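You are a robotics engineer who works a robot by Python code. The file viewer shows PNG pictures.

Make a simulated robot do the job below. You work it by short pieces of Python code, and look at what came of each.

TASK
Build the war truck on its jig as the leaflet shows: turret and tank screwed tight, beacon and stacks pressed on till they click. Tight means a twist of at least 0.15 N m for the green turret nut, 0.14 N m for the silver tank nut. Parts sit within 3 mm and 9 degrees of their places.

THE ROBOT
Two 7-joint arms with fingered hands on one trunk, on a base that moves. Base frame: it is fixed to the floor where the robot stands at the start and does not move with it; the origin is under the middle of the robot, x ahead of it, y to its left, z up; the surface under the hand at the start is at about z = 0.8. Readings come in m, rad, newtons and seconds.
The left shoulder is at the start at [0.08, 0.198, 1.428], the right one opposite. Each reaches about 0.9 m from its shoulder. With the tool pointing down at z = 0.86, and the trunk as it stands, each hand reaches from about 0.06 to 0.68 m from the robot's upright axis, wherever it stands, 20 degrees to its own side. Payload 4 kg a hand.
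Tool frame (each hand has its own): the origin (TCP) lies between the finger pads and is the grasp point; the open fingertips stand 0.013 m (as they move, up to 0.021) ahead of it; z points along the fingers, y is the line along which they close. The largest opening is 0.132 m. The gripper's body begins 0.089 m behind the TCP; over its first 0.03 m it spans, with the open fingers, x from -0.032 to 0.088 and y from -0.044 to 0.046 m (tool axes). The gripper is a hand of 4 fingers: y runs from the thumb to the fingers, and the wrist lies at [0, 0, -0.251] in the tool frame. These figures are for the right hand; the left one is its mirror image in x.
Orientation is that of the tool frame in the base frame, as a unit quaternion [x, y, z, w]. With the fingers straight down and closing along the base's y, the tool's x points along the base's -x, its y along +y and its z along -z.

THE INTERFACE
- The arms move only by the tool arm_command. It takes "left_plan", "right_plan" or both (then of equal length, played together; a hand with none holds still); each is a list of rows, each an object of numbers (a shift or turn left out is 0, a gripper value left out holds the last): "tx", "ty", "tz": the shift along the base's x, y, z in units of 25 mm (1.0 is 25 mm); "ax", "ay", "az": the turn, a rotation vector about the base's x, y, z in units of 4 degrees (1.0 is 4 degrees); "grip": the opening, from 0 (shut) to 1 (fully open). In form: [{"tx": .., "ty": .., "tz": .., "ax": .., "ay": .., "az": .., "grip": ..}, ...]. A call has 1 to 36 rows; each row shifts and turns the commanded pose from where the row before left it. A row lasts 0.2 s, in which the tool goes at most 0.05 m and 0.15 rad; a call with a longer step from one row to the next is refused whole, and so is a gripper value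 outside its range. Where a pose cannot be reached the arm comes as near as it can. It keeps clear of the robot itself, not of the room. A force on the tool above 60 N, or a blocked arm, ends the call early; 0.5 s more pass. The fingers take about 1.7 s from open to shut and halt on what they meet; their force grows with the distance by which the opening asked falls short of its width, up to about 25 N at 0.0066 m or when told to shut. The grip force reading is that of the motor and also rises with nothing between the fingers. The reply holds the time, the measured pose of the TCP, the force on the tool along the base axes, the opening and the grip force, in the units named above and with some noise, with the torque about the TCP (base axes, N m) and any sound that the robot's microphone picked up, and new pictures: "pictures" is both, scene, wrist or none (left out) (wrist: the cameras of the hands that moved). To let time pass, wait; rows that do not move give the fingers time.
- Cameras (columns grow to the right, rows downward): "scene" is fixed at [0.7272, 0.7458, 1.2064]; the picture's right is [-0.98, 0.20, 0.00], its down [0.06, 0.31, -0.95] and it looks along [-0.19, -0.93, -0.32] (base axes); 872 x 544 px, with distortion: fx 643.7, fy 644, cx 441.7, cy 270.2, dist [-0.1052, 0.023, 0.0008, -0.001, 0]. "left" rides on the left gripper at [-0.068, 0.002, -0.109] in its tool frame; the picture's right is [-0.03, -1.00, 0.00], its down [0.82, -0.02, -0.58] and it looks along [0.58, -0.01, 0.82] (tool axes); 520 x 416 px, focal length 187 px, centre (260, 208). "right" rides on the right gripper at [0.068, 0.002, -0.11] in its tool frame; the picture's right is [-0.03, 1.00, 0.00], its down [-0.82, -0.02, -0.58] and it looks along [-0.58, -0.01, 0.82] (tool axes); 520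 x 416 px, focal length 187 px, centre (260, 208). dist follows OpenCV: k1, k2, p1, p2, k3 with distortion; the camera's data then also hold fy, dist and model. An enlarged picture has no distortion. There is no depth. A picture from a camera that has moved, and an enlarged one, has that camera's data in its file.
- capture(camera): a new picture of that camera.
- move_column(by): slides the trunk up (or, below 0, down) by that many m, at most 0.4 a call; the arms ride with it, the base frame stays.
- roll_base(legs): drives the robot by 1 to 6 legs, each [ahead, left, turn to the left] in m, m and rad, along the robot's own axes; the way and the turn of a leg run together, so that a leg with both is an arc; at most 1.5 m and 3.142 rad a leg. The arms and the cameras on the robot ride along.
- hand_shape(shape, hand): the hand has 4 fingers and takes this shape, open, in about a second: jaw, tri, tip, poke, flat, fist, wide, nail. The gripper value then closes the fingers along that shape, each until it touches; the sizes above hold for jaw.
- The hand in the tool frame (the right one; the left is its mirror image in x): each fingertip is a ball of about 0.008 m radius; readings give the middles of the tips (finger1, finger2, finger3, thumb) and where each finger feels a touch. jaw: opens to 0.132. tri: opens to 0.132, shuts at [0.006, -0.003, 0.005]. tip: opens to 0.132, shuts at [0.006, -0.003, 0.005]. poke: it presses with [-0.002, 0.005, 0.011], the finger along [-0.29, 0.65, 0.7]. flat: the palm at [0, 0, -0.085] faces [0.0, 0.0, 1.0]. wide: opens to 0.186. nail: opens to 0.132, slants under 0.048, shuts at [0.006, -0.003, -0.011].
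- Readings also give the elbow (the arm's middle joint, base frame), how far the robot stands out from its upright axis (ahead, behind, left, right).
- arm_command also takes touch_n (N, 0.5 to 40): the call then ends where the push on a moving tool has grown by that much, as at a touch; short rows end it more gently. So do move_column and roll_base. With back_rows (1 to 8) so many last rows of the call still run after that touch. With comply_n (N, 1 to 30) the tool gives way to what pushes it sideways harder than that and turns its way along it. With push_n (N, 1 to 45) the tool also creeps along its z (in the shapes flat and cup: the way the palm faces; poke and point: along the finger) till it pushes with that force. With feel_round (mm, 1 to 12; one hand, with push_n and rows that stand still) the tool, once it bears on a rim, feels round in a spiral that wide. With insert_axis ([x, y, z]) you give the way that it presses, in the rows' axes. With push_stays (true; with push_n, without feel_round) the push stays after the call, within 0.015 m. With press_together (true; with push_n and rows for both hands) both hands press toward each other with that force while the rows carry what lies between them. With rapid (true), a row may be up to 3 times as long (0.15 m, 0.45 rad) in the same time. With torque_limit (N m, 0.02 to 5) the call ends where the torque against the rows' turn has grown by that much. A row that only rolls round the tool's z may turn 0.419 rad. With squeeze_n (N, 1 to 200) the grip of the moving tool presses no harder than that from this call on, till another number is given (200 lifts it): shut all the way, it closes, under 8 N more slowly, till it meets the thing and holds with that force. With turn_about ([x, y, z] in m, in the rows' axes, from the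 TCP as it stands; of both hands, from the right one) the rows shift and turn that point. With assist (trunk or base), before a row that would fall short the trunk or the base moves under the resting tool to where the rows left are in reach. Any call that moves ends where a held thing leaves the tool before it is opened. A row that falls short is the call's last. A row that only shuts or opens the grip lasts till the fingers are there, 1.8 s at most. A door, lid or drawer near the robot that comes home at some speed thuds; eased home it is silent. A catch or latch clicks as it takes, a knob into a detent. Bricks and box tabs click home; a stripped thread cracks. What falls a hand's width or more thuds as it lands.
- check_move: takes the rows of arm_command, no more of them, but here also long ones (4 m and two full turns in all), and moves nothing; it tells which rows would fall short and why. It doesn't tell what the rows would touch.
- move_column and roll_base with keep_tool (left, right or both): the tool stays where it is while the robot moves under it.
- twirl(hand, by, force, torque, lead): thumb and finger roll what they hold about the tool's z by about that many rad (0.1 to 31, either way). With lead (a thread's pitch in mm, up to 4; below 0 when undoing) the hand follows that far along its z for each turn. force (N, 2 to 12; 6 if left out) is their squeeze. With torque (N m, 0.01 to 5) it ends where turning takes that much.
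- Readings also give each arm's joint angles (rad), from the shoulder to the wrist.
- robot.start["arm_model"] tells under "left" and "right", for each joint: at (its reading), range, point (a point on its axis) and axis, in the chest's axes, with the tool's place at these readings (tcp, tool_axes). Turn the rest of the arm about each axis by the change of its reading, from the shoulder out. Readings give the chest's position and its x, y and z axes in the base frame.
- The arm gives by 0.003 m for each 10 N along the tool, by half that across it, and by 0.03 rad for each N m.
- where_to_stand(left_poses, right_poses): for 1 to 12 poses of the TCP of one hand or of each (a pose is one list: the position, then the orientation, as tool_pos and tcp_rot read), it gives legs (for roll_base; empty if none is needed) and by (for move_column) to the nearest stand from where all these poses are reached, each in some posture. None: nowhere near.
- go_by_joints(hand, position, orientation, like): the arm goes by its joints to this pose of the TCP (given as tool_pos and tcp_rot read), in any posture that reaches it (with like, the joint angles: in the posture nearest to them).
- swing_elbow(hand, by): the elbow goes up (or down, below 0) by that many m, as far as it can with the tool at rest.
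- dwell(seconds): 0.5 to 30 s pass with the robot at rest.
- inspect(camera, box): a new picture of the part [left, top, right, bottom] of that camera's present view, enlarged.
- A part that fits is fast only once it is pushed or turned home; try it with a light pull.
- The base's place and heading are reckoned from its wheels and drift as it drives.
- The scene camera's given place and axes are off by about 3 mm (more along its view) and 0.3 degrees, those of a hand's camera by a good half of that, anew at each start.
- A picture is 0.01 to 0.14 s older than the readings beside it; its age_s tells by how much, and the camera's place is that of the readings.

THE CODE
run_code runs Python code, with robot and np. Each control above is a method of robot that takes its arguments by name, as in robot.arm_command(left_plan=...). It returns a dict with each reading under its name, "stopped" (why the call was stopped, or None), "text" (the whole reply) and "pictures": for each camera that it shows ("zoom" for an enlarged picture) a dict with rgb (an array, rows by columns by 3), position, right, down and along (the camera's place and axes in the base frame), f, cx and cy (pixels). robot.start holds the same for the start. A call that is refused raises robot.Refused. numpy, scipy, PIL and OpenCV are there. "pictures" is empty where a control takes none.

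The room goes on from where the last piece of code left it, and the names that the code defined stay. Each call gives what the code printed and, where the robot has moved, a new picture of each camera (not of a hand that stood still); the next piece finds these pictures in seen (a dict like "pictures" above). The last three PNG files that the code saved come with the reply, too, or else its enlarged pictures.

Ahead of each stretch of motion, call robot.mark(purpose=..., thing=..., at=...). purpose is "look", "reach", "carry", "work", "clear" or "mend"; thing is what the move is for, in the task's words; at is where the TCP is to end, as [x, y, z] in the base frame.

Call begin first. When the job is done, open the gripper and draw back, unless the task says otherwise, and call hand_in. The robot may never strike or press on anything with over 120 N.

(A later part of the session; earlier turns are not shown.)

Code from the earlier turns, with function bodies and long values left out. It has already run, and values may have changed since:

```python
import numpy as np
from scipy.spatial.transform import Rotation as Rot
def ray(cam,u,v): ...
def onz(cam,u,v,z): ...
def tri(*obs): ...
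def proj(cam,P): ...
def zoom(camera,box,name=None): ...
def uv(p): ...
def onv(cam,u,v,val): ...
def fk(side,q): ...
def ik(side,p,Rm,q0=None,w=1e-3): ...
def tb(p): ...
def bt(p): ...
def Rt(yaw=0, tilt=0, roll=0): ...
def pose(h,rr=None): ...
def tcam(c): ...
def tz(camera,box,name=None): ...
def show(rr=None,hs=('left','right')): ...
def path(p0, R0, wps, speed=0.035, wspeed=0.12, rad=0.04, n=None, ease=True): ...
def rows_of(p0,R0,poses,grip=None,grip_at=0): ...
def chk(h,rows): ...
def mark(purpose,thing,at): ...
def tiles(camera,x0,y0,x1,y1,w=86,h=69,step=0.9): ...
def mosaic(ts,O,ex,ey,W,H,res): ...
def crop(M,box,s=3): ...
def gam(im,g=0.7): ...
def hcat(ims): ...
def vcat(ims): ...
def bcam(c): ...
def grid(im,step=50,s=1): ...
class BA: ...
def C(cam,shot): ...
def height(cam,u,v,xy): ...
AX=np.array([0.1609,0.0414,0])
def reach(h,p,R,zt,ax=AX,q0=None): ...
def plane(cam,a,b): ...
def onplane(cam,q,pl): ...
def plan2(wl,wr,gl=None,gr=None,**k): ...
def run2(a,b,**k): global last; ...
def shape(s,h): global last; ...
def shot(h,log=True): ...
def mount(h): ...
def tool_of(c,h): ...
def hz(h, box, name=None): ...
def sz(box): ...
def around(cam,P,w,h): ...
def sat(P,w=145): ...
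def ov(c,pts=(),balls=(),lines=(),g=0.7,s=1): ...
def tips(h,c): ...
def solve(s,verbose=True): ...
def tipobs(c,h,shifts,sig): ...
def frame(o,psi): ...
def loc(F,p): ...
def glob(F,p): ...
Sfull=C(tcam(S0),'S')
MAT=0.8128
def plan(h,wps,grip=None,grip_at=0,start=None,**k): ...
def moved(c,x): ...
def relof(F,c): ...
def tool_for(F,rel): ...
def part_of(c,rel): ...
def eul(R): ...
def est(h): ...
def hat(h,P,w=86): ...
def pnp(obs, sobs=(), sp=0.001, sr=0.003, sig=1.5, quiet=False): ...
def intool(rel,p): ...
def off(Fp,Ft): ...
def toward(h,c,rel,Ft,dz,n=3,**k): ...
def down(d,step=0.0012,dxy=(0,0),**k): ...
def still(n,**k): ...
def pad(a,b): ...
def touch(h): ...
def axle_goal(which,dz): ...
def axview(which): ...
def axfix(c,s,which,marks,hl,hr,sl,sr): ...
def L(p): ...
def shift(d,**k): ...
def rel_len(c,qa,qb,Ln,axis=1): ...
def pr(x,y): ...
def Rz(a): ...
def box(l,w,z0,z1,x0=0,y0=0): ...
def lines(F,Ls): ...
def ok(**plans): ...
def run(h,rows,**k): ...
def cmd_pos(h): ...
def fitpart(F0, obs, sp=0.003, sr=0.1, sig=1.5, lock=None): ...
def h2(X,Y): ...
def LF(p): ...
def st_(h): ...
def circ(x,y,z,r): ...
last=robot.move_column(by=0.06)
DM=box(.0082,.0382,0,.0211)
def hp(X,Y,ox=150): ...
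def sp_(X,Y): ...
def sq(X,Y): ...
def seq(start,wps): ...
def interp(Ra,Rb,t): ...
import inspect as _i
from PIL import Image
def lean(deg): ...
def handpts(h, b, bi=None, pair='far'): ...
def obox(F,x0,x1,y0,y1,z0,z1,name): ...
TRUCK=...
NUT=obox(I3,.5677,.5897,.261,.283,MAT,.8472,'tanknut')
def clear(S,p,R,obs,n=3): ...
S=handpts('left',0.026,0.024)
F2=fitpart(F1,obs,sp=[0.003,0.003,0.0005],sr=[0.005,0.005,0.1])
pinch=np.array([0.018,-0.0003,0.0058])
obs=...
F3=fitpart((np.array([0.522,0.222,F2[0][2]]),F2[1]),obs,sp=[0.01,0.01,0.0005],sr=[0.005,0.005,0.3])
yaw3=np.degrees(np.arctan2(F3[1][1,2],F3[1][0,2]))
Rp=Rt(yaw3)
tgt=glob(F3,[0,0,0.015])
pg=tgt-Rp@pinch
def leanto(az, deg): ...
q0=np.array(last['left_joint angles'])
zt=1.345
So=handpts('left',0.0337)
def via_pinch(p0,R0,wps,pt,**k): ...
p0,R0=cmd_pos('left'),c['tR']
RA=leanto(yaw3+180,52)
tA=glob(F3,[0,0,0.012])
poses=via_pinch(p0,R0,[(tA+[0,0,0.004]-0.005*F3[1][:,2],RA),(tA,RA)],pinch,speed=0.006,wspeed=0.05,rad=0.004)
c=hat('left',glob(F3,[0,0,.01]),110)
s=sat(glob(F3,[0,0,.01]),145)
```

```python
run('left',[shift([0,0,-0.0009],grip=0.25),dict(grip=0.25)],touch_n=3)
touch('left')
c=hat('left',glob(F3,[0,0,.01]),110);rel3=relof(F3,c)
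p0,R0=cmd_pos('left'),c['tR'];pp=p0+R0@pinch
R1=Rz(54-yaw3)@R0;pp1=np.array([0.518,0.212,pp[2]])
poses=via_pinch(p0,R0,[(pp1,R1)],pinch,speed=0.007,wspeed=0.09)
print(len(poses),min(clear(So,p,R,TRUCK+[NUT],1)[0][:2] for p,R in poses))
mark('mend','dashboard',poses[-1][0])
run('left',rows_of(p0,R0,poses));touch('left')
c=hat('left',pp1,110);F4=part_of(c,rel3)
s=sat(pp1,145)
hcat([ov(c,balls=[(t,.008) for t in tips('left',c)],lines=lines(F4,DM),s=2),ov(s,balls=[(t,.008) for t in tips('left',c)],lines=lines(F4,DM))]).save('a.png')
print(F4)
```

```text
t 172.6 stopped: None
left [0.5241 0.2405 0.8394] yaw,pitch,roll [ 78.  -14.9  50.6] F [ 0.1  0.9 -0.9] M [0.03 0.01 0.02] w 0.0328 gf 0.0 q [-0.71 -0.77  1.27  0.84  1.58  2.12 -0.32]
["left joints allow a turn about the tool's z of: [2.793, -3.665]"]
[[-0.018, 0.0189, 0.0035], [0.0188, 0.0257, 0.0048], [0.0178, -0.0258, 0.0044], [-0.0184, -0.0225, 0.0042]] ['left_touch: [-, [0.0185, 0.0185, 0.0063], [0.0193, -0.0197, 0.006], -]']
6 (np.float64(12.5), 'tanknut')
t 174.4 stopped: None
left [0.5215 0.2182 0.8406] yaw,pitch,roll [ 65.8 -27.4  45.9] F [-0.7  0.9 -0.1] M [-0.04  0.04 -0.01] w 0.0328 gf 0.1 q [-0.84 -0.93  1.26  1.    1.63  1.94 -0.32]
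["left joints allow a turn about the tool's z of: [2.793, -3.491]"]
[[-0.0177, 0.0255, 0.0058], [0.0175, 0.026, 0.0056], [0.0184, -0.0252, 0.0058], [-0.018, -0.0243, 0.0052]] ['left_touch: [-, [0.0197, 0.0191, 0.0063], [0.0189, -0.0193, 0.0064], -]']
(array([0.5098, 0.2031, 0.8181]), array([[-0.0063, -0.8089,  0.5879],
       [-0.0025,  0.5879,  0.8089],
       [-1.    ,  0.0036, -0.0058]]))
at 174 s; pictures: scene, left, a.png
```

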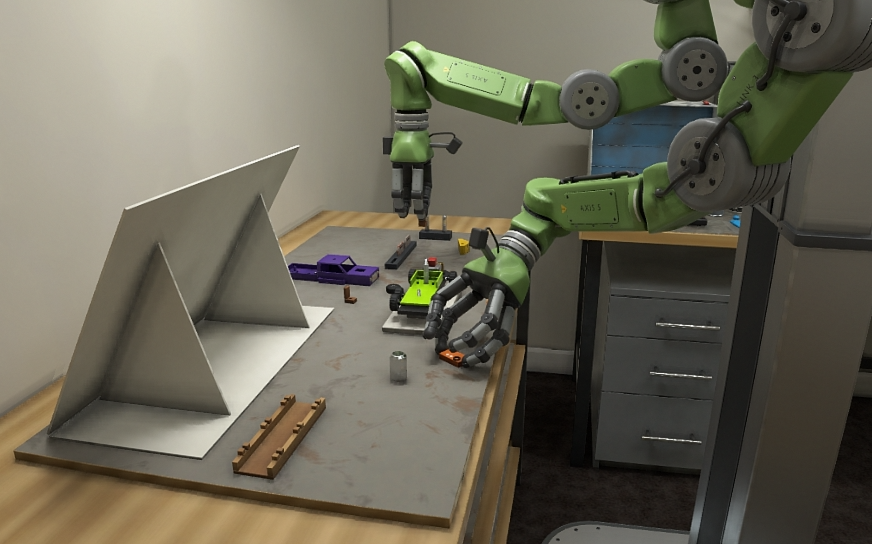

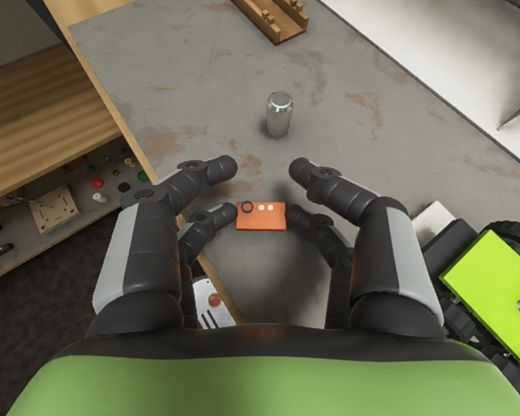

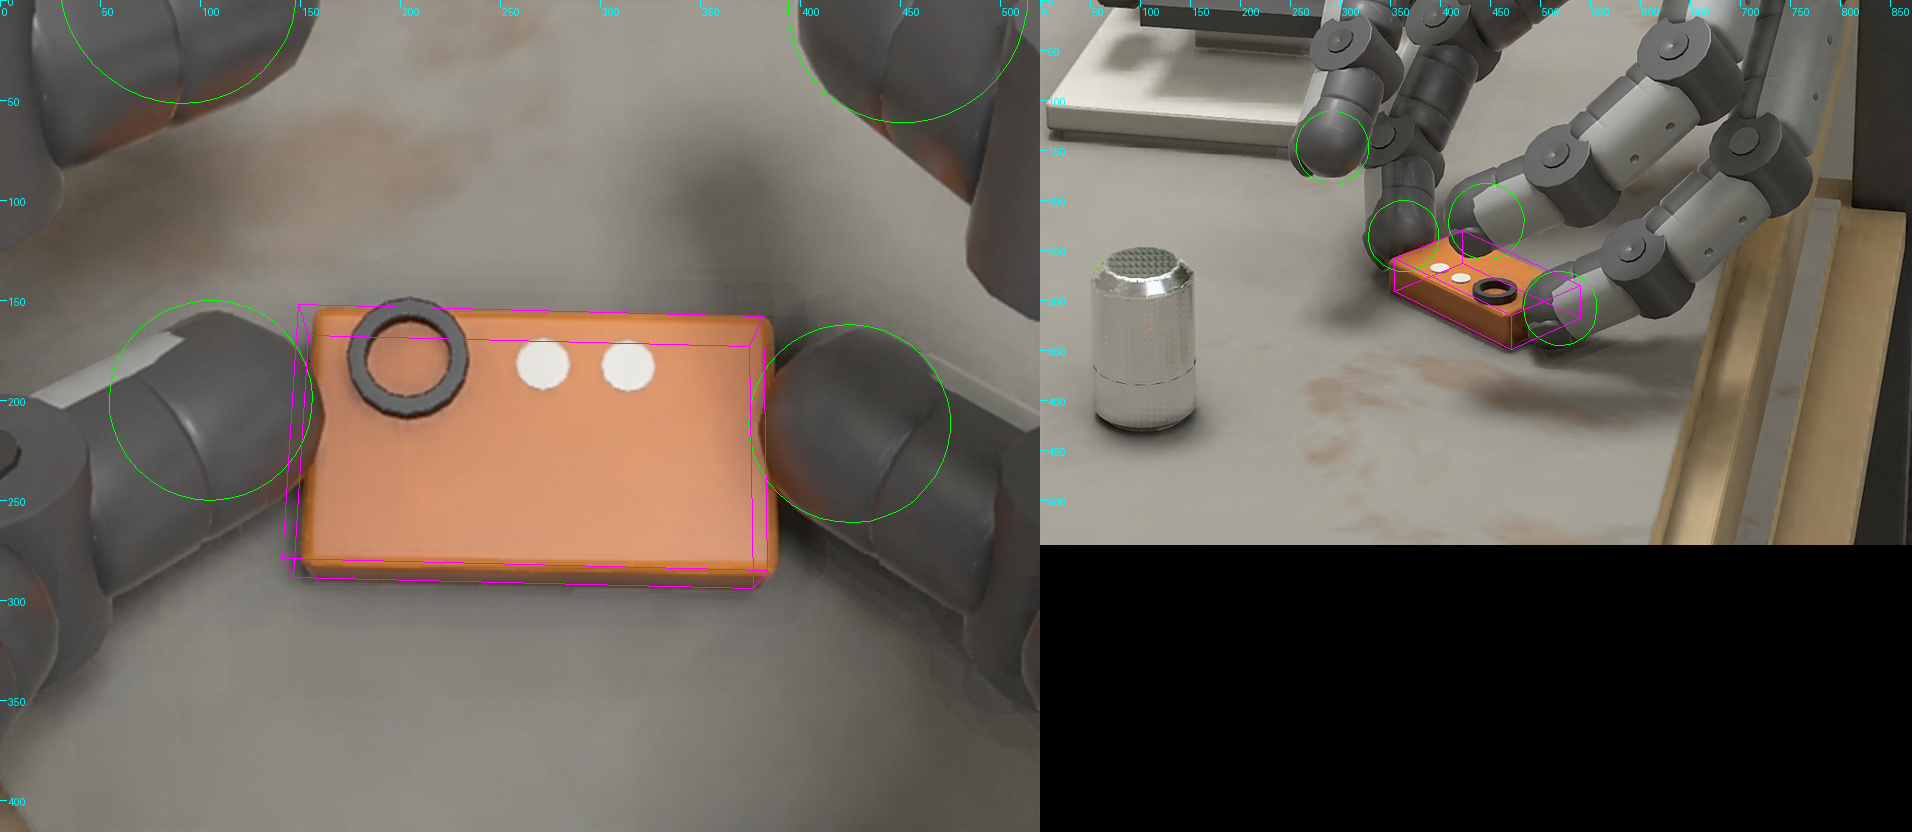

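```python
F4=(F4[0]*[1,1,0]+[0,0,0.8171],F4[1])
p0,R0=cmd_pos('left'),c['tR'];pp=p0+R0@pinch
d4=np.array([np.cos(np.radians(54)),np.sin(np.radians(54)),0])
ppv=pp+d4*0.0045;ppv[2]=MAT+0.0115
poses=via_pinch(p0,R0,[(pp+[0,0,0.004],leanto(234,42)),(ppv+[0,0,0.002],leanto(234,8)),(ppv,Rt(54))],pinch,speed=0.006,wspeed=0.13,rad=0.001)
print(len(poses),min(clear(So,p,R,TRUCK+[NUT],1)[0][:2] for p,R in poses))
mark('mend','dashboard',poses[-1][0])
run('left',[dict(grip=0.37)]+rows_of(p0,R0,poses));touch('left')
run('left',down(0.0036,0.0009),touch_n=1.5);touch('left')
c=hat('left',ppv,110)
s=sat(ppv,145)
hcat([ov(c,balls=[(t,.008) for t in tips('left',c)],lines=lines(F4,DM),s=2),ov(s,balls=[(t,.008) for t in tips('left',c)],lines=lines(F4,DM))]).save('a.png')
print(c['tp'],cmd_pos('left'),loc(F4,c['tp']+c['tR']@pinch))
```

```text
9 (np.float64(17.7), 'jig')
t 177.4 stopped: None
left [0.5328 0.2294 0.8281] yaw,pitch,roll [53.8 -0.2 -0.1] F [0.7 0.2 0.8] M [-0.03 -0.01 -0.02] w 0.0491 gf 0.0 q [-0.03 -0.86  1.35  1.12  2.51  1.96 -1.24]
["left joints allow a turn about the tool's z of: [1.745, -4.363]"]
[[-0.0181, 0.0318, 0.0062], [0.0181, 0.0323, 0.0053], [0.0181, -0.0326, 0.005], [-0.0183, -0.0326, 0.005]] []
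t 178.5 stopped: None
left [0.5319 0.2317 0.8273] yaw,pitch,roll [54.  -0.2 -0. ] F [-0.3 -1.5  0.7] M [-0.   -0.04 -0.02] w 0.0491 gf 0.0 q [-0.02 -0.85  1.32  1.14  2.5   1.96 -1.25]
["left joints allow a turn about the tool's z of: [1.745, -4.363]"]
[[-0.0181, 0.0318, 0.0062], [0.0181, 0.0323, 0.0053], [0.0181, -0.0326, 0.005], [-0.0183, -0.0326, 0.005]] ['left_touch: [[-0.0175, 0.0331, 0.0147], -, -, -]']
[0.5317 0.2316 0.8265] [0.5314 0.2296 0.8267] [-0.0036 -0.0013  0.0179]
at 179 s; pictures: scene, left, a.png
```

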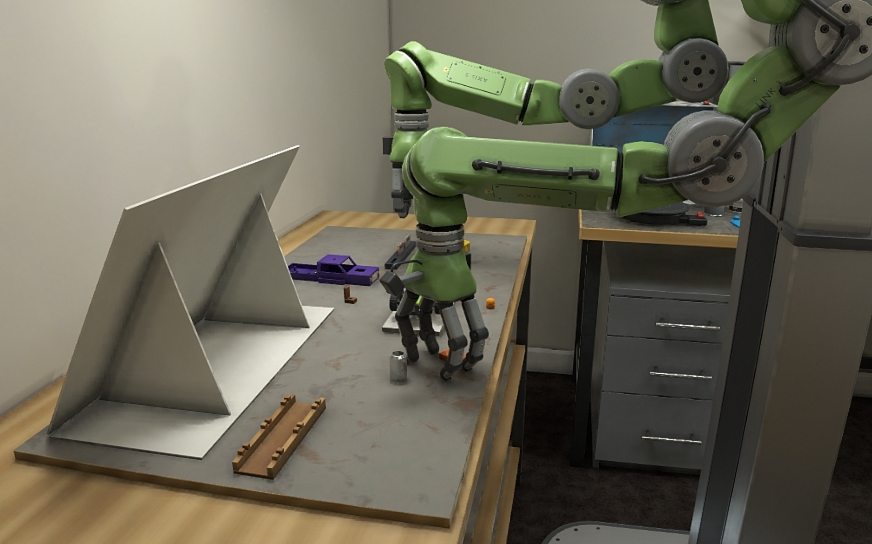

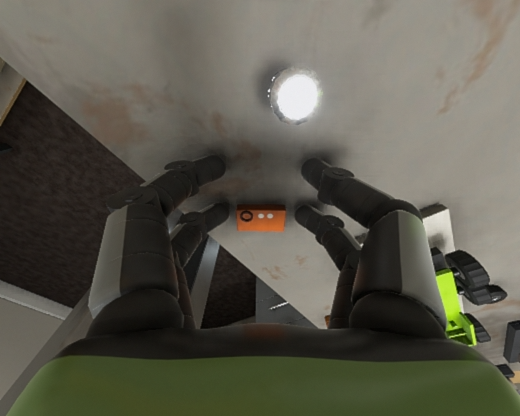

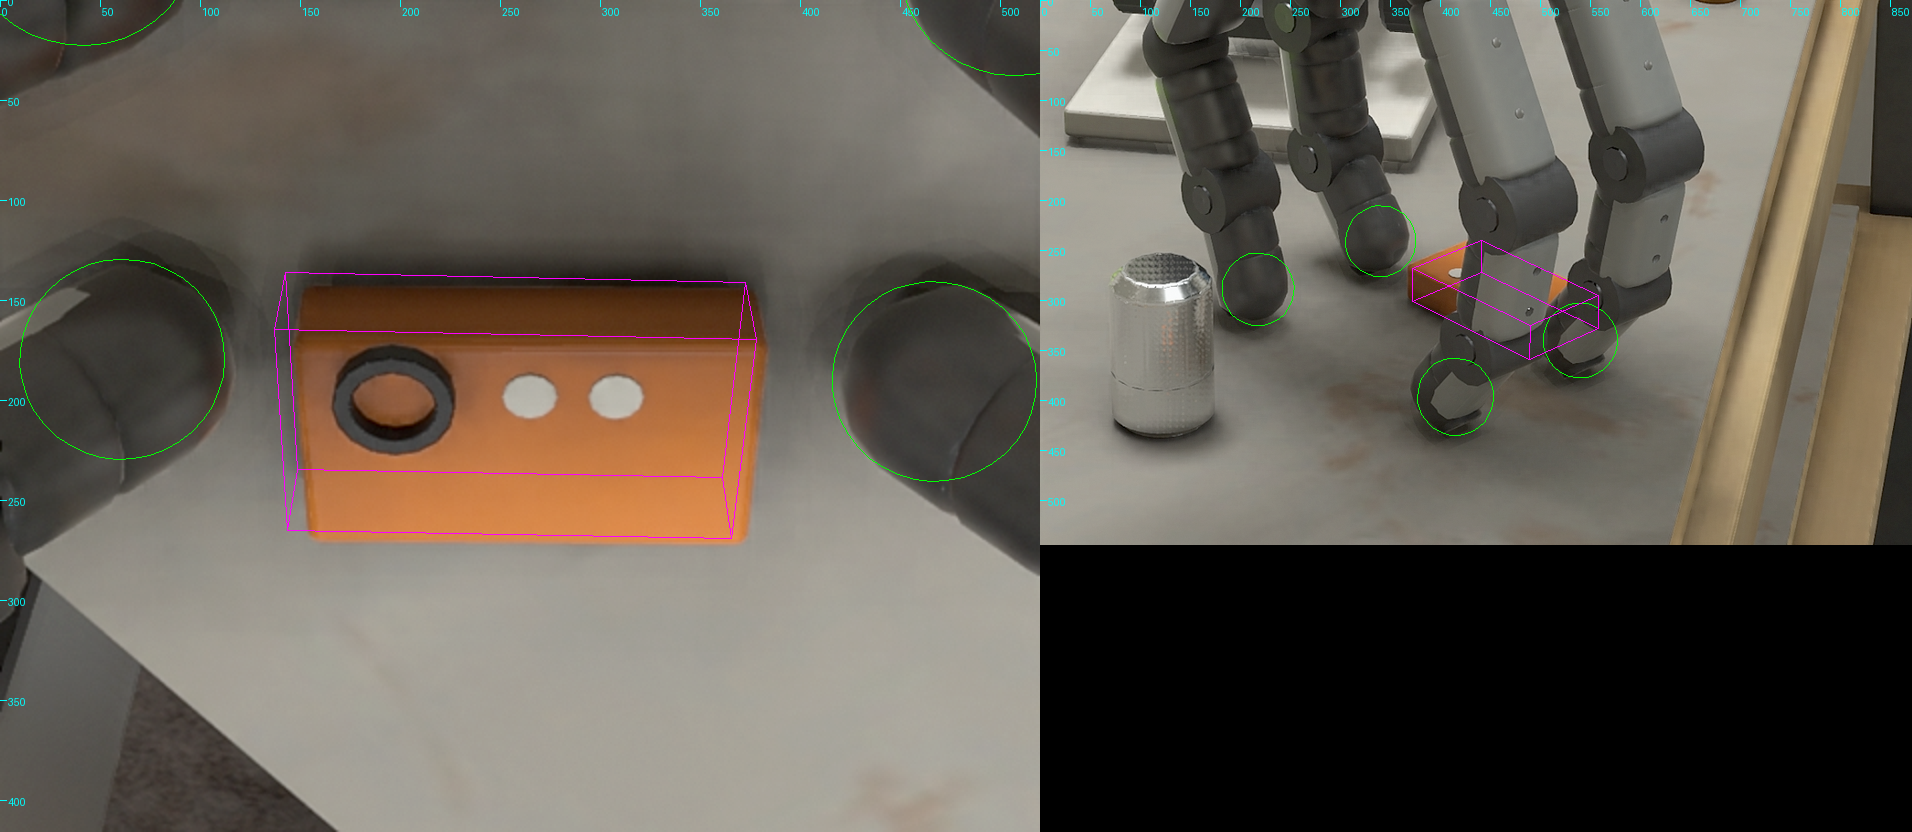

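```python
run('left',[shift(-0.0022*d4+[0,0,0.0002]),dict(grip=0.245)]);touch('left')
c=hat('left',ppv,110)
s=sat(ppv,145)
hcat([ov(c,balls=[(t,.008) for t in tips('left',c)],lines=lines(F4,DM),s=2),ov(s,balls=[(t,.008) for t in tips('left',c)],lines=lines(F4,DM))]).save('a.png')
print(c['tp'],cmd_pos('left'),loc(F4,c['tp']+c['tR']@pinch))
```

```text
t 180.0 stopped: None
left [0.5295 0.228  0.8271] yaw,pitch,roll [53.8 -0.2 -0. ] F [0.3 0.5 1.6] M [-0.04  0.   -0.02] w 0.0333 gf 0.1 q [-0.04 -0.85  1.31  1.15  2.5   1.96 -1.24]
["left joints allow a turn about the tool's z of: [1.745, -4.363]"]
[[-0.0178, 0.0218, 0.0054], [0.0175, 0.0262, 0.0062], [0.0172, -0.0259, 0.0052], [-0.0181, -0.024, 0.0051]] ['left_touch: [-, [0.0195, 0.0215, 0.0078], [0.0194, -0.0196, 0.0064], -]']
[0.5301 0.2282 0.826 ] [0.5299 0.2276 0.8271] [-0.0031 -0.0019  0.0142]
at 180 s; pictures: scene, left, a.png
```

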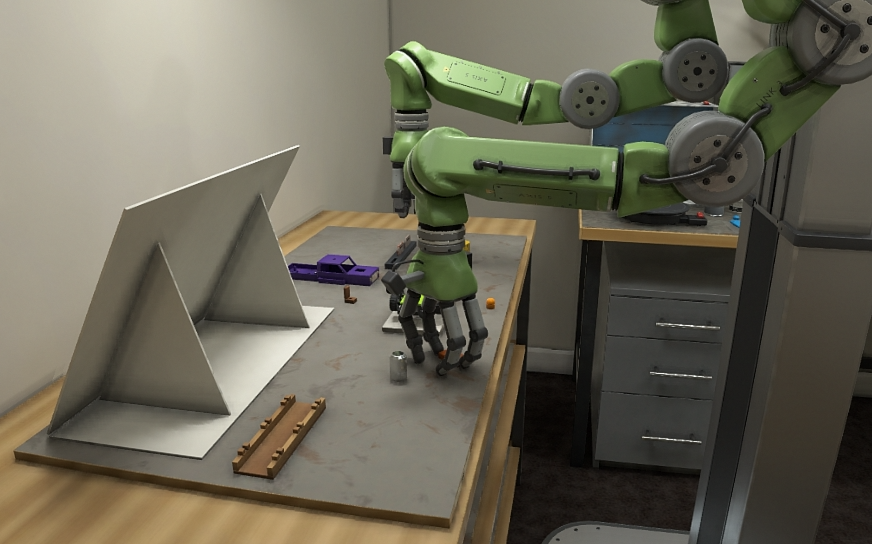

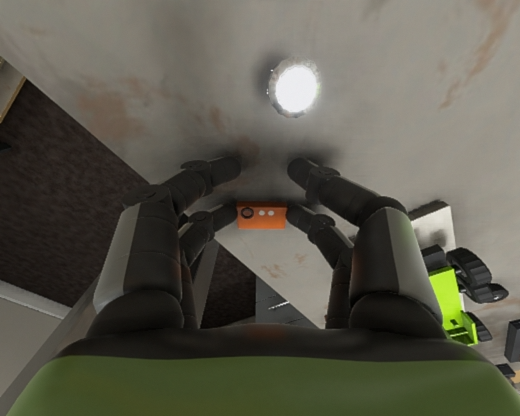

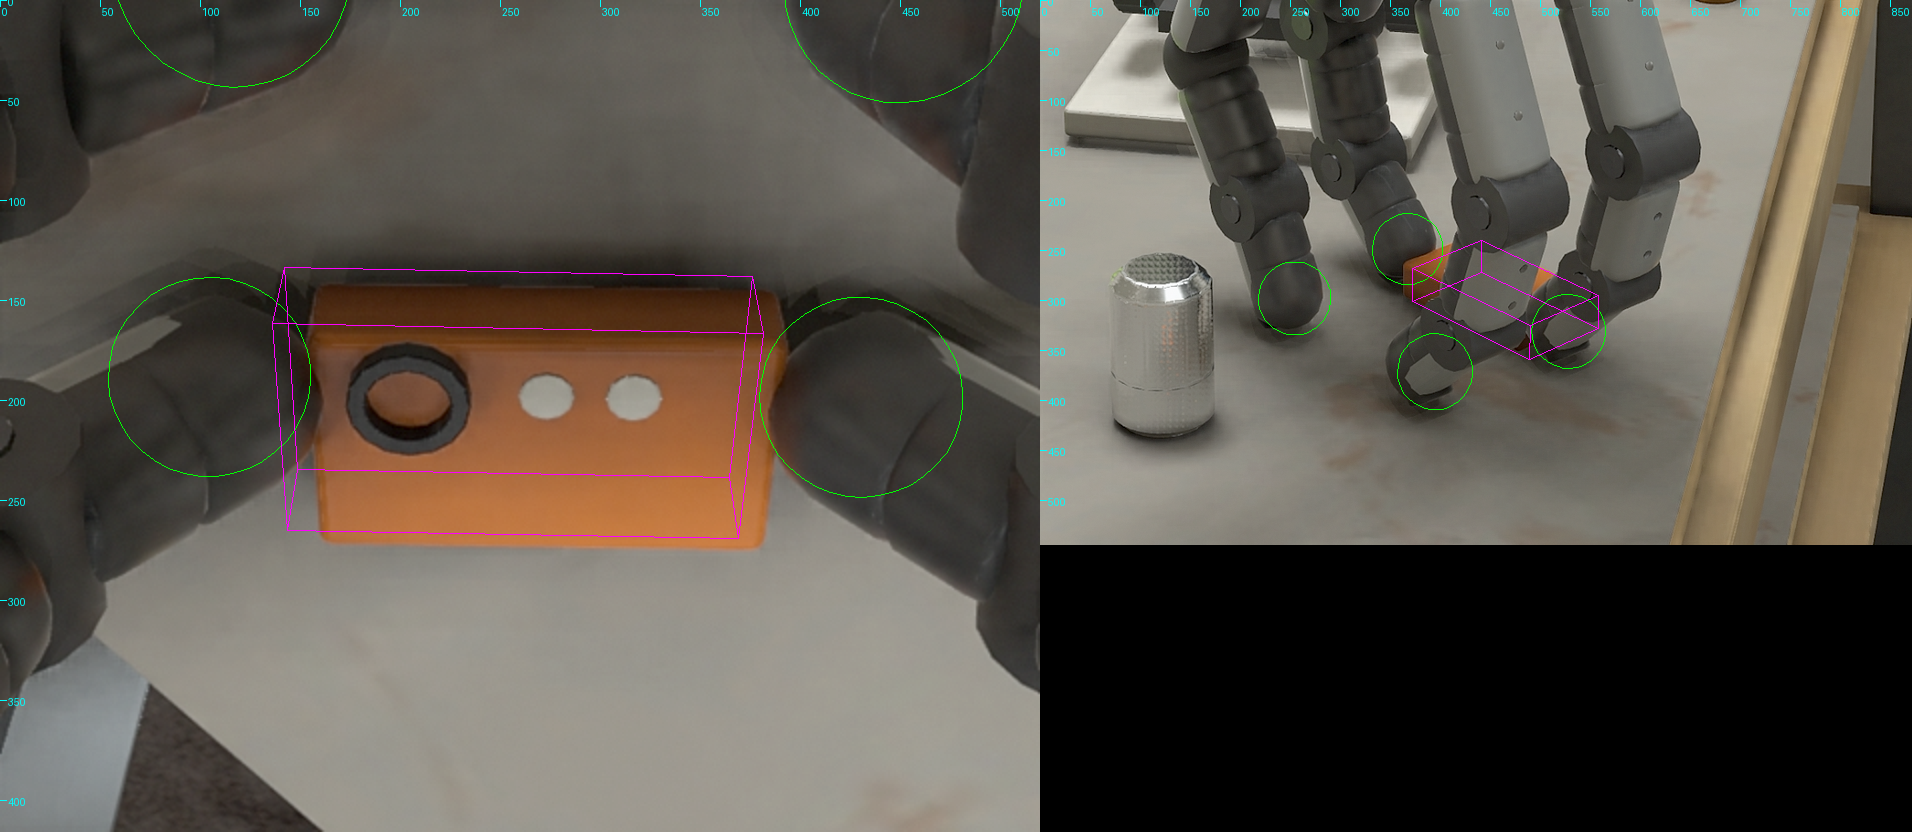

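```python
obs=[(c,(-4.3,19.1,21.1),None,(154,171)),(c,(-4.3,-19.1,21.1),None,(394,175)),(c,(-4.3,-19.1,0),None,(382,275)),(c,(-4.3,19.1,0),None,(159,272)),(c,(4.3,19.1,21.1),None,(159,142)),(c,(4.3,-19.1,21.1),None,(388,145))]
F5=fitpart(F4,obs,sp=[0.005,0.005,0.001],sr=[0.005,0.005,0.1]);relD=relof(F5,c)
print('pinch in part',loc(F5,c['tp']+c['tR']@pinch))
p0,R0=cmd_pos('left'),c['tR'];pp=p0+R0@pinch
R84=leanto(234,85)
def lowest(p,R): return min(glob((p+R@relD[0],R@relD[1]),q)[2] for l in DM for q in l)
pe=np.array([0.52,0.215,0.83]);pe[2]+=MAT+0.004-lowest(pe-R84@pinch,R84)
poses=via_pinch(p0,R0,[(pp+[0,0,0.012],leanto(234,8)),(pe+[0,0,0.007],leanto(234,60)),(pe,R84)],pinch,speed=0.010,wspeed=0.115,rad=0.004)
print(len(poses),min(clear(So,p,R,TRUCK+[NUT],1)[0][:2] for p,R in poses),[round(lowest(p,R)-MAT,4) for p,R in poses])
mark('mend','dashboard',poses[-1][0])
run('left',rows_of(p0,R0,poses));touch('left')
c=hat('left',pe,110);Fp=part_of(c,relD)
s=sat(pe,145)
hcat([ov(c,balls=[(t,.008) for t in tips('left',c)],lines=lines(Fp,DM),s=2),ov(s,balls=[(t,.008) for t in tips('left',c)],lines=lines(Fp,DM))]).save('a.png')
print(c['tp'],cmd_pos('left'),lowest(c['tp'],c['tR'])-MAT)
```

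```text
fit res [-0.9  0.   0.7 -0.2 -0.1  0.4  0.5  0.2 -0.6 -0.5  0.4  0.2]
pinch in part [-0.0045  0.0005  0.0166]
15 (np.float64(9.0), 'jig') [np.float64(0.0023), np.float64(0.0064), np.float64(0.0066), np.float64(0.0069), np.float64(0.0074), np.float64(0.0081), np.float64(0.0082), np.float64(0.0084), np.float64(0.0083), np.float64(0.008), np.float64(0.0074), np.float64(0.0065), np.float64(0.0052), np.float64(0.0043), np.float64(0.004)]
t 183.5 stopped: None
left [0.5174 0.2132 0.8535] yaw,pitch,roll [ 86.3 -35.6  83.5] F [-1.7  0.1  0. ] M [-0.01 -0.    0.01] w 0.0333 gf 0.1 q [-1.06 -0.52  0.94  0.62  0.96  2.42 -0.31]
["left joints allow a turn about the tool's z of: [2.967, -3.491]"]
[[-0.0176, 0.0226, 0.0043], [0.0179, 0.0253, 0.0058], [0.0184, -0.0252, 0.0059], [-0.0181, -0.024, 0.0051]] ['left_touch: [-, [0.0182, 0.0191, 0.006], [0.0179, -0.0198, 0.0062], -]']
[0.518  0.2136 0.8531] [0.5174 0.212  0.8526] 0.004319957993606516
at 183 s; pictures: scene, left, a.png
```

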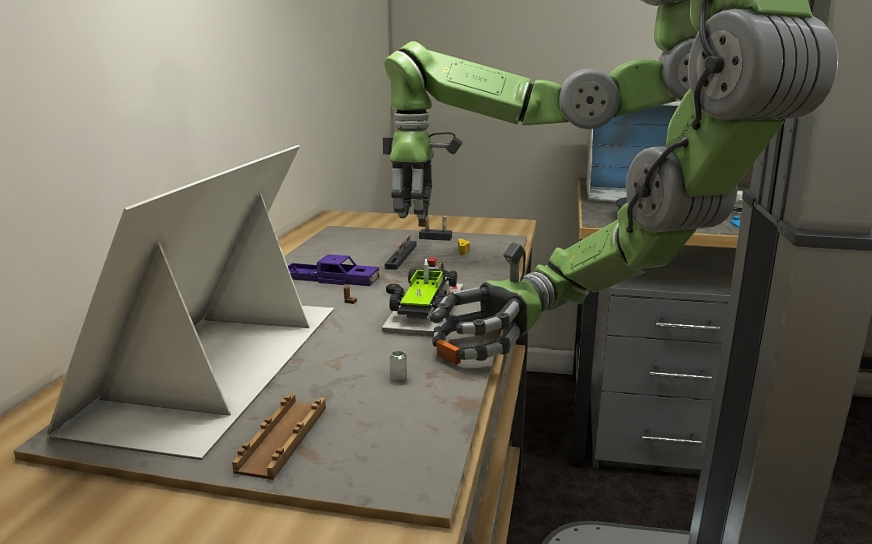

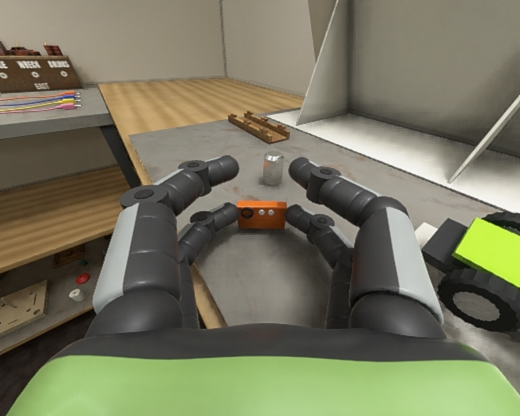

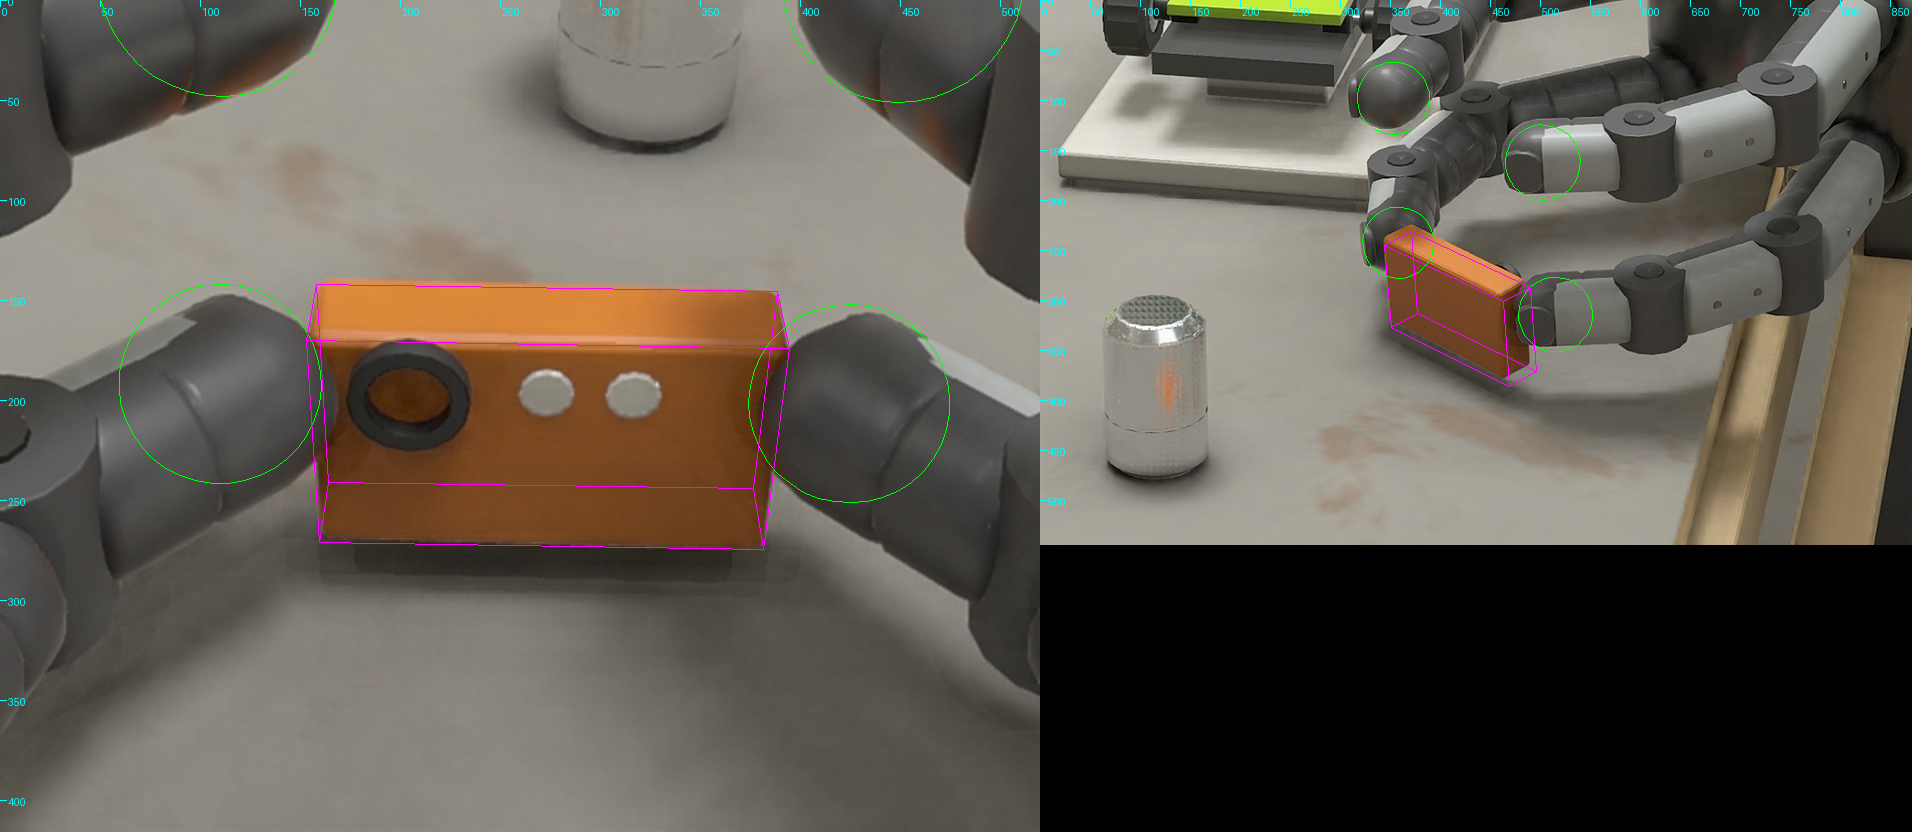

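```python
run('left',down(0.003,0.0015)+down(0.0036,0.0006),touch_n=1.2);touch('left')
c=hat('left',pe,110);Fp=part_of(c,relD)
s=sat(pe,145)
hcat([ov(c,balls=[(t,.008) for t in tips('left',c)],lines=lines(Fp,DM),s=2),ov(s,balls=[(t,.008) for t in tips('left',c)],lines=lines(Fp,DM))]).save('a.png')
print(c['tp'],cmd_pos('left'),lowest(c['tp'],c['tR'])-MAT)
```

```text
t 185.7 stopped: stopped in row 8 (left hand): the force on the tool changed by as much as was asked; the commanded pose now lies on the row's line, as far along as the tool got
left [0.5175 0.2132 0.8463] yaw,pitch,roll [ 86.3 -35.7  83.6] F [ 0.2 -1.   1. ] M [ 0.01 -0.02 -0.01] w 0.0326 gf 0.0 q [-1.06 -0.5   0.92  0.61  0.97  2.4  -0.29]
["left joints allow a turn about the tool's z of: [2.967, -3.491]", "stopped in row 8 (left hand): the force on the tool changed by as much as was asked; the commanded pose now lies on the row's line, as far along as the tool got"]
[[-0.0176, 0.0226, 0.0043], [0.0182, 0.025, 0.0061], [0.0185, -0.0237, 0.0049], [-0.0181, -0.024, 0.0051]] ['left_touch: [-, [0.0183, 0.0207, 0.0068], [0.0182, -0.0188, 0.0057], -]']
[0.518  0.2134 0.8464] [0.5176 0.2122 0.8472] -0.002377067657581833
at 186 s; pictures: scene, left, a.png
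```

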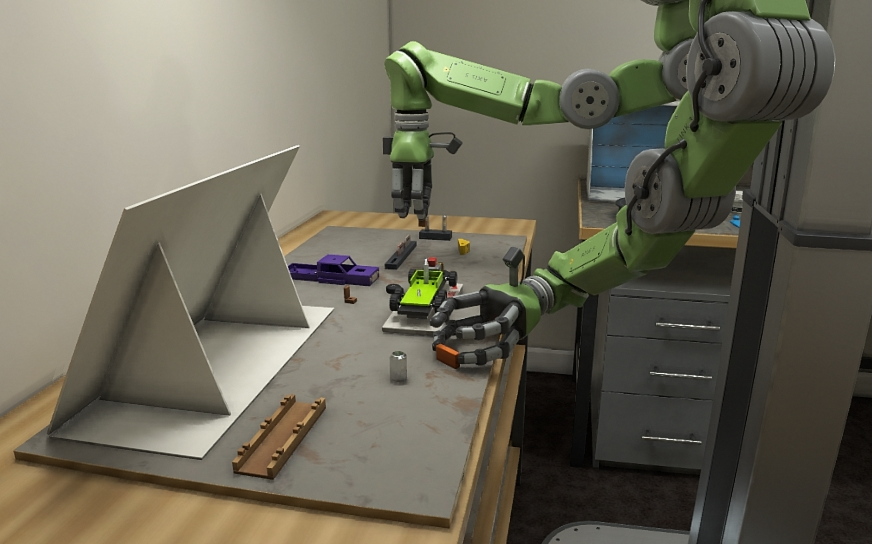

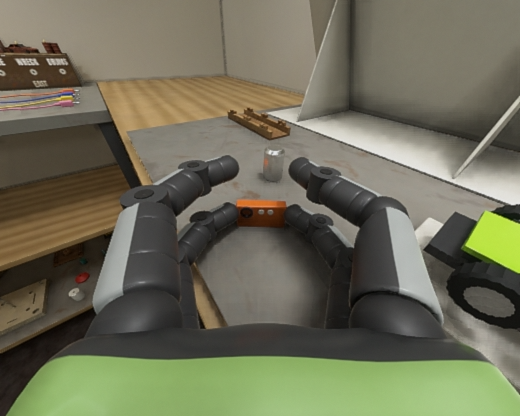

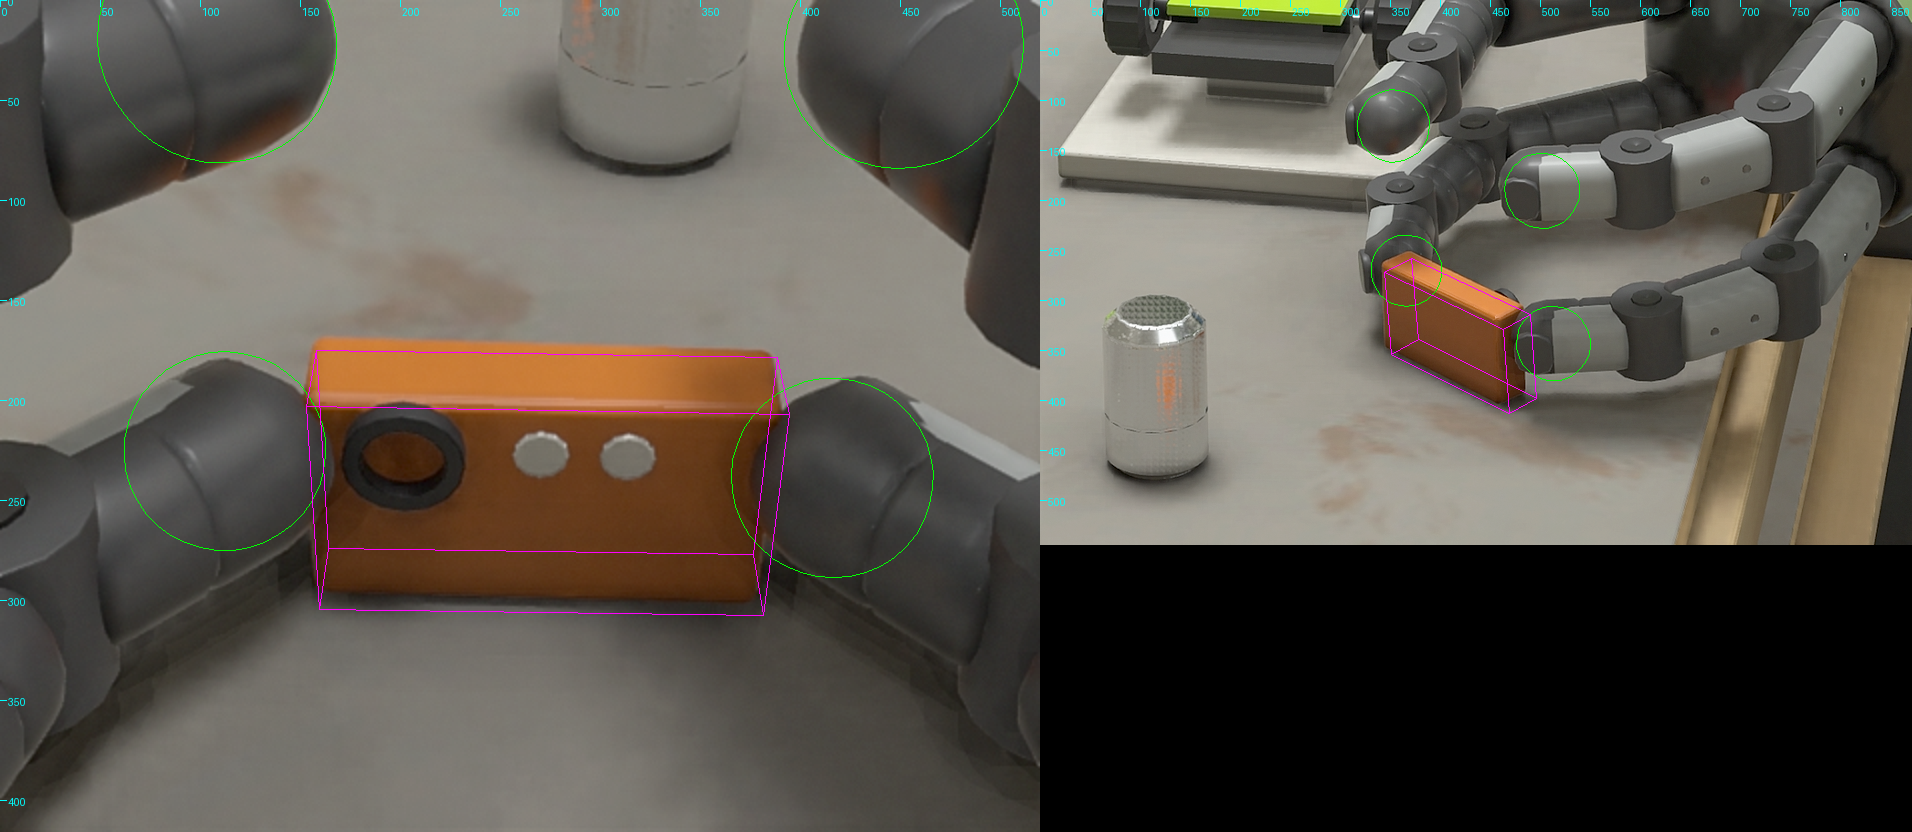

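```python
run('left',[dict(grip=0.38)]);touch('left')
c=hat('left',pe,110)
s=sat(pe,145)
hcat([ov(c,balls=[(t,.008) for t in tips('left',c)],s=2),ov(s,balls=[(t,.008) for t in tips('left',c)])]).save('a.png')
print(c['tp'],cmd_pos('left'))
```

```text
t 186.8 stopped: None
left [0.5175 0.2133 0.8461] yaw,pitch,roll [ 86.4 -35.5  83.5] F [ 0.3 -0.3  0.9] M [-0.02 -0.01  0.03] w 0.0498 gf 0.1 q [-1.06 -0.5   0.92  0.61  0.97  2.4  -0.29]
["left joints allow a turn about the tool's z of: [2.967, -3.491]"]
[[-0.0185, 0.0332, 0.0048], [0.018, 0.0323, 0.0053], [0.018, -0.032, 0.0034], [-0.0179, -0.0333, 0.0055]] []
[0.518  0.2135 0.8462] [0.5176 0.212  0.847 ]
at 187 s; pictures: scene, left, a.png
```

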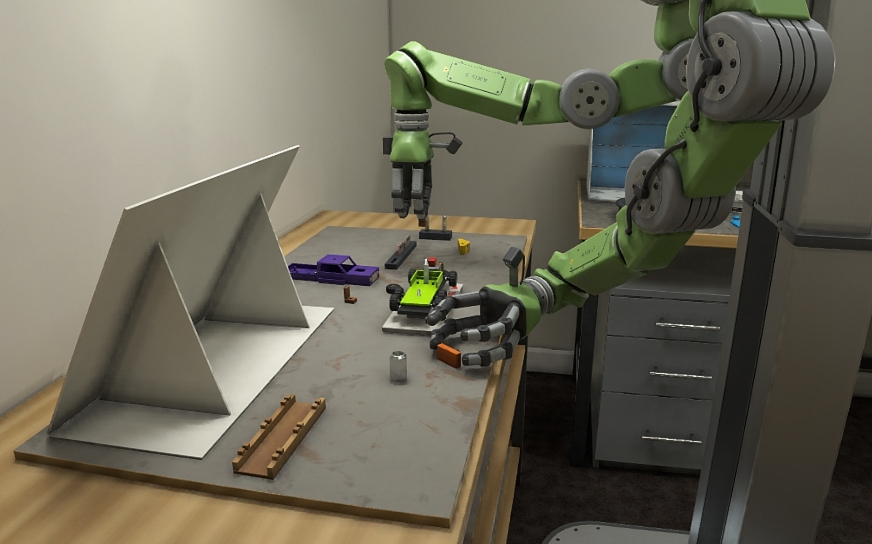

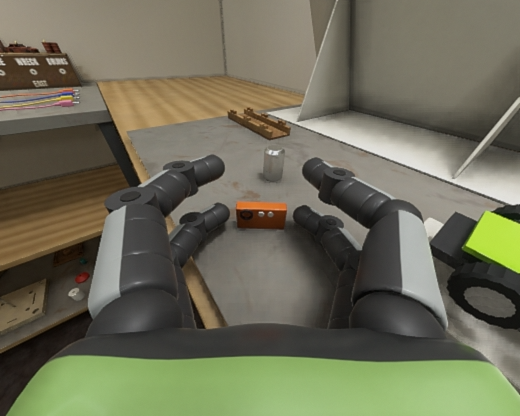

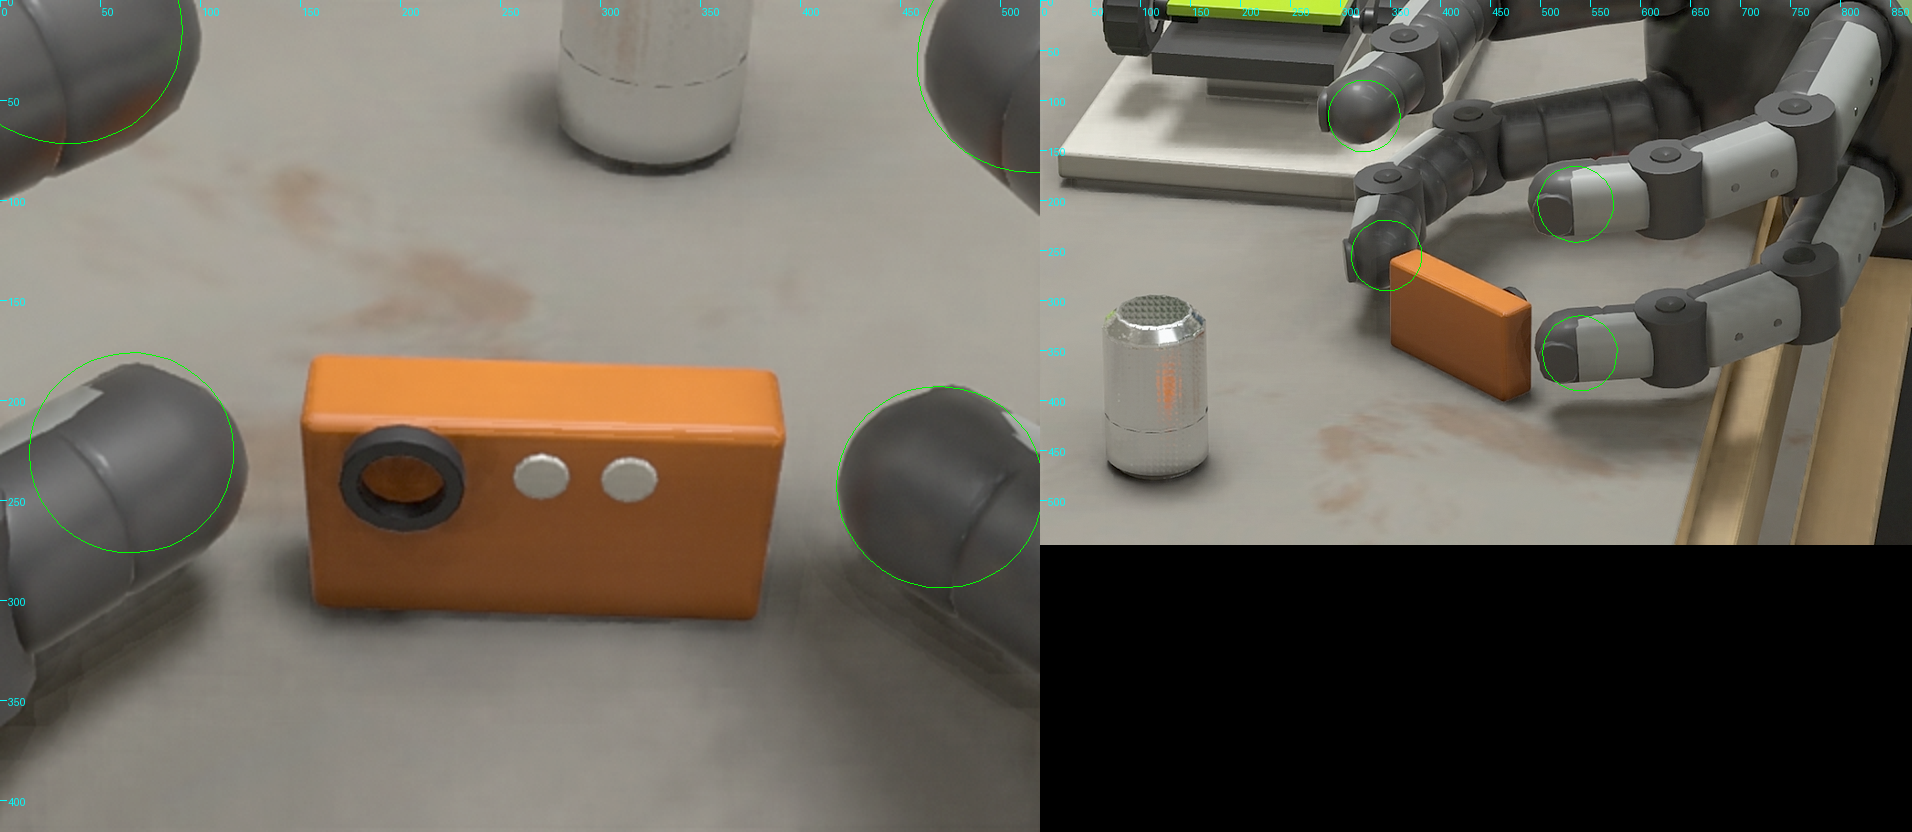

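```python
psiD=54+90   # nose direction of the part = azimuth 54
F0=frame(np.array([0.5235,0.219,MAT]),psiD)
obs=[(c,(-4.3,19.1,21.1),None,(150,211)),(c,(-4.3,-19.1,21.1),None,(394,218)),(c,(-4.3,-19.1,0),None,(378,310)),(c,(-4.3,19.1,0),None,(156,303)),(c,(4.3,19.1,21.1),None,(154,177)),(c,(4.3,-19.1,21.1),None,(389,185))]
F6=fitpart(F0,obs,sp=[0.005,0.005,0.001],sr=[0.005,0.005,0.1]);print(F6)
obs=[(s,(4.3,19.1,0),None,(466,401)),(s,(-4.3,19.1,0),None,(491,391)),(s,(4.3,-19.1,0),None,(351,345)),(s,(4.3,-19.1,21.1),None,(350,259)),(s,(-4.3,-19.1,21.1),None,(376,249)),(s,(-4.3,19.1,21.1),None,(492,303))]
F6s=fitpart(F0,obs,sp=[0.005,0.005,0.0003],sr=[0.005,0.005,0.1]);print(F6s)
az6=np.degrees(np.arctan2(F6[1][1,0],F6[1][0,0]));print(az6)
F6m=frame(np.r_[(F6[0][:2]+F6s[0][:2])/2,MAT],az6+90)
p0,R0=cmd_pos('left'),c['tR'];pp=p0+R0@pinch
Rg=leanto(az6+180,15);tg=glob(F6m,[0,0,0.0176])
print(pp,tg)
poses=via_pinch(p0,R0,[((pp+tg)/2+[0,0,0.007],leanto(az6+180,65)),(tg+[0,0,0.005],leanto(az6+180,25)),(tg+[0,0,0.001],Rg)],pinch,speed=0.006,wspeed=0.115,rad=0.002)
print(len(poses),min(clear(So,p,R,TRUCK+[NUT],1)[0][:2] for p,R in poses))
mark('mend','dashboard',poses[-1][0])
run('left',rows_of(p0,R0,poses));touch('left')
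c=hat('left',tg,110)
s=sat(tg,145)
hcat([ov(c,balls=[(t,.008) for t in tips('left',c)],lines=lines(F6m,DM),s=2),ov(s,balls=[(t,.008) for t in tips('left',c)],lines=lines(F6m,DM))]).save('a.png')
print(c['tp'],cmd_pos('left'),loc(F6m,c['tp']+c['tR']@pinch))
```

```text
fit res [-1.  -0.1 -0.1  0.4  0.6  0.5 -0.   0.9  0.9 -0.7 -0.2 -1.4]
(array([0.5223, 0.2187, 0.8114]), array([[ 0.5883, -0.8087,  0.0005],
       [ 0.8087,  0.5883, -0.0013],
       [ 0.0007,  0.0012,  1.    ]]))
fit res [-1.8  1.7  2.  -0.4 -1.8 -0.7 -1.4 -0.   1.4 -1.   1.5  0.5]
(array([0.5236, 0.2178, 0.8128]), array([[ 0.5989, -0.8008,  0.0036],
       [ 0.8008,  0.5989, -0.0014],
       [-0.001 ,  0.0037,  1.    ]]))
53.96486255012151
[0.5203 0.2151 0.8285] [0.5229 0.2183 0.8304]
13 (np.float64(6.3), 'jig')
t 189.8 stopped: None
left [0.533  0.2319 0.8422] yaw,pitch,roll [54.9 -8.9 12.3] F [-0.5  0.3 -0.8] M [ 0.02 -0.02 -0.02] w 0.0503 gf 0.1 q [-0.23 -0.94  1.25  1.34  2.3   1.87 -1.  ]
["left joints allow a turn about the tool's z of: [2.094, -4.189]"]
[[-0.0185, 0.0332, 0.0048], [0.0185, 0.0325, 0.0052], [0.0183, -0.0334, 0.0048], [-0.0179, -0.0333, 0.0055]] []
[0.5325 0.2319 0.8414] [0.5319 0.2317 0.8418] [0.0008 0.     0.0183]
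at 190 s; pictures: scene, left, a.png
```

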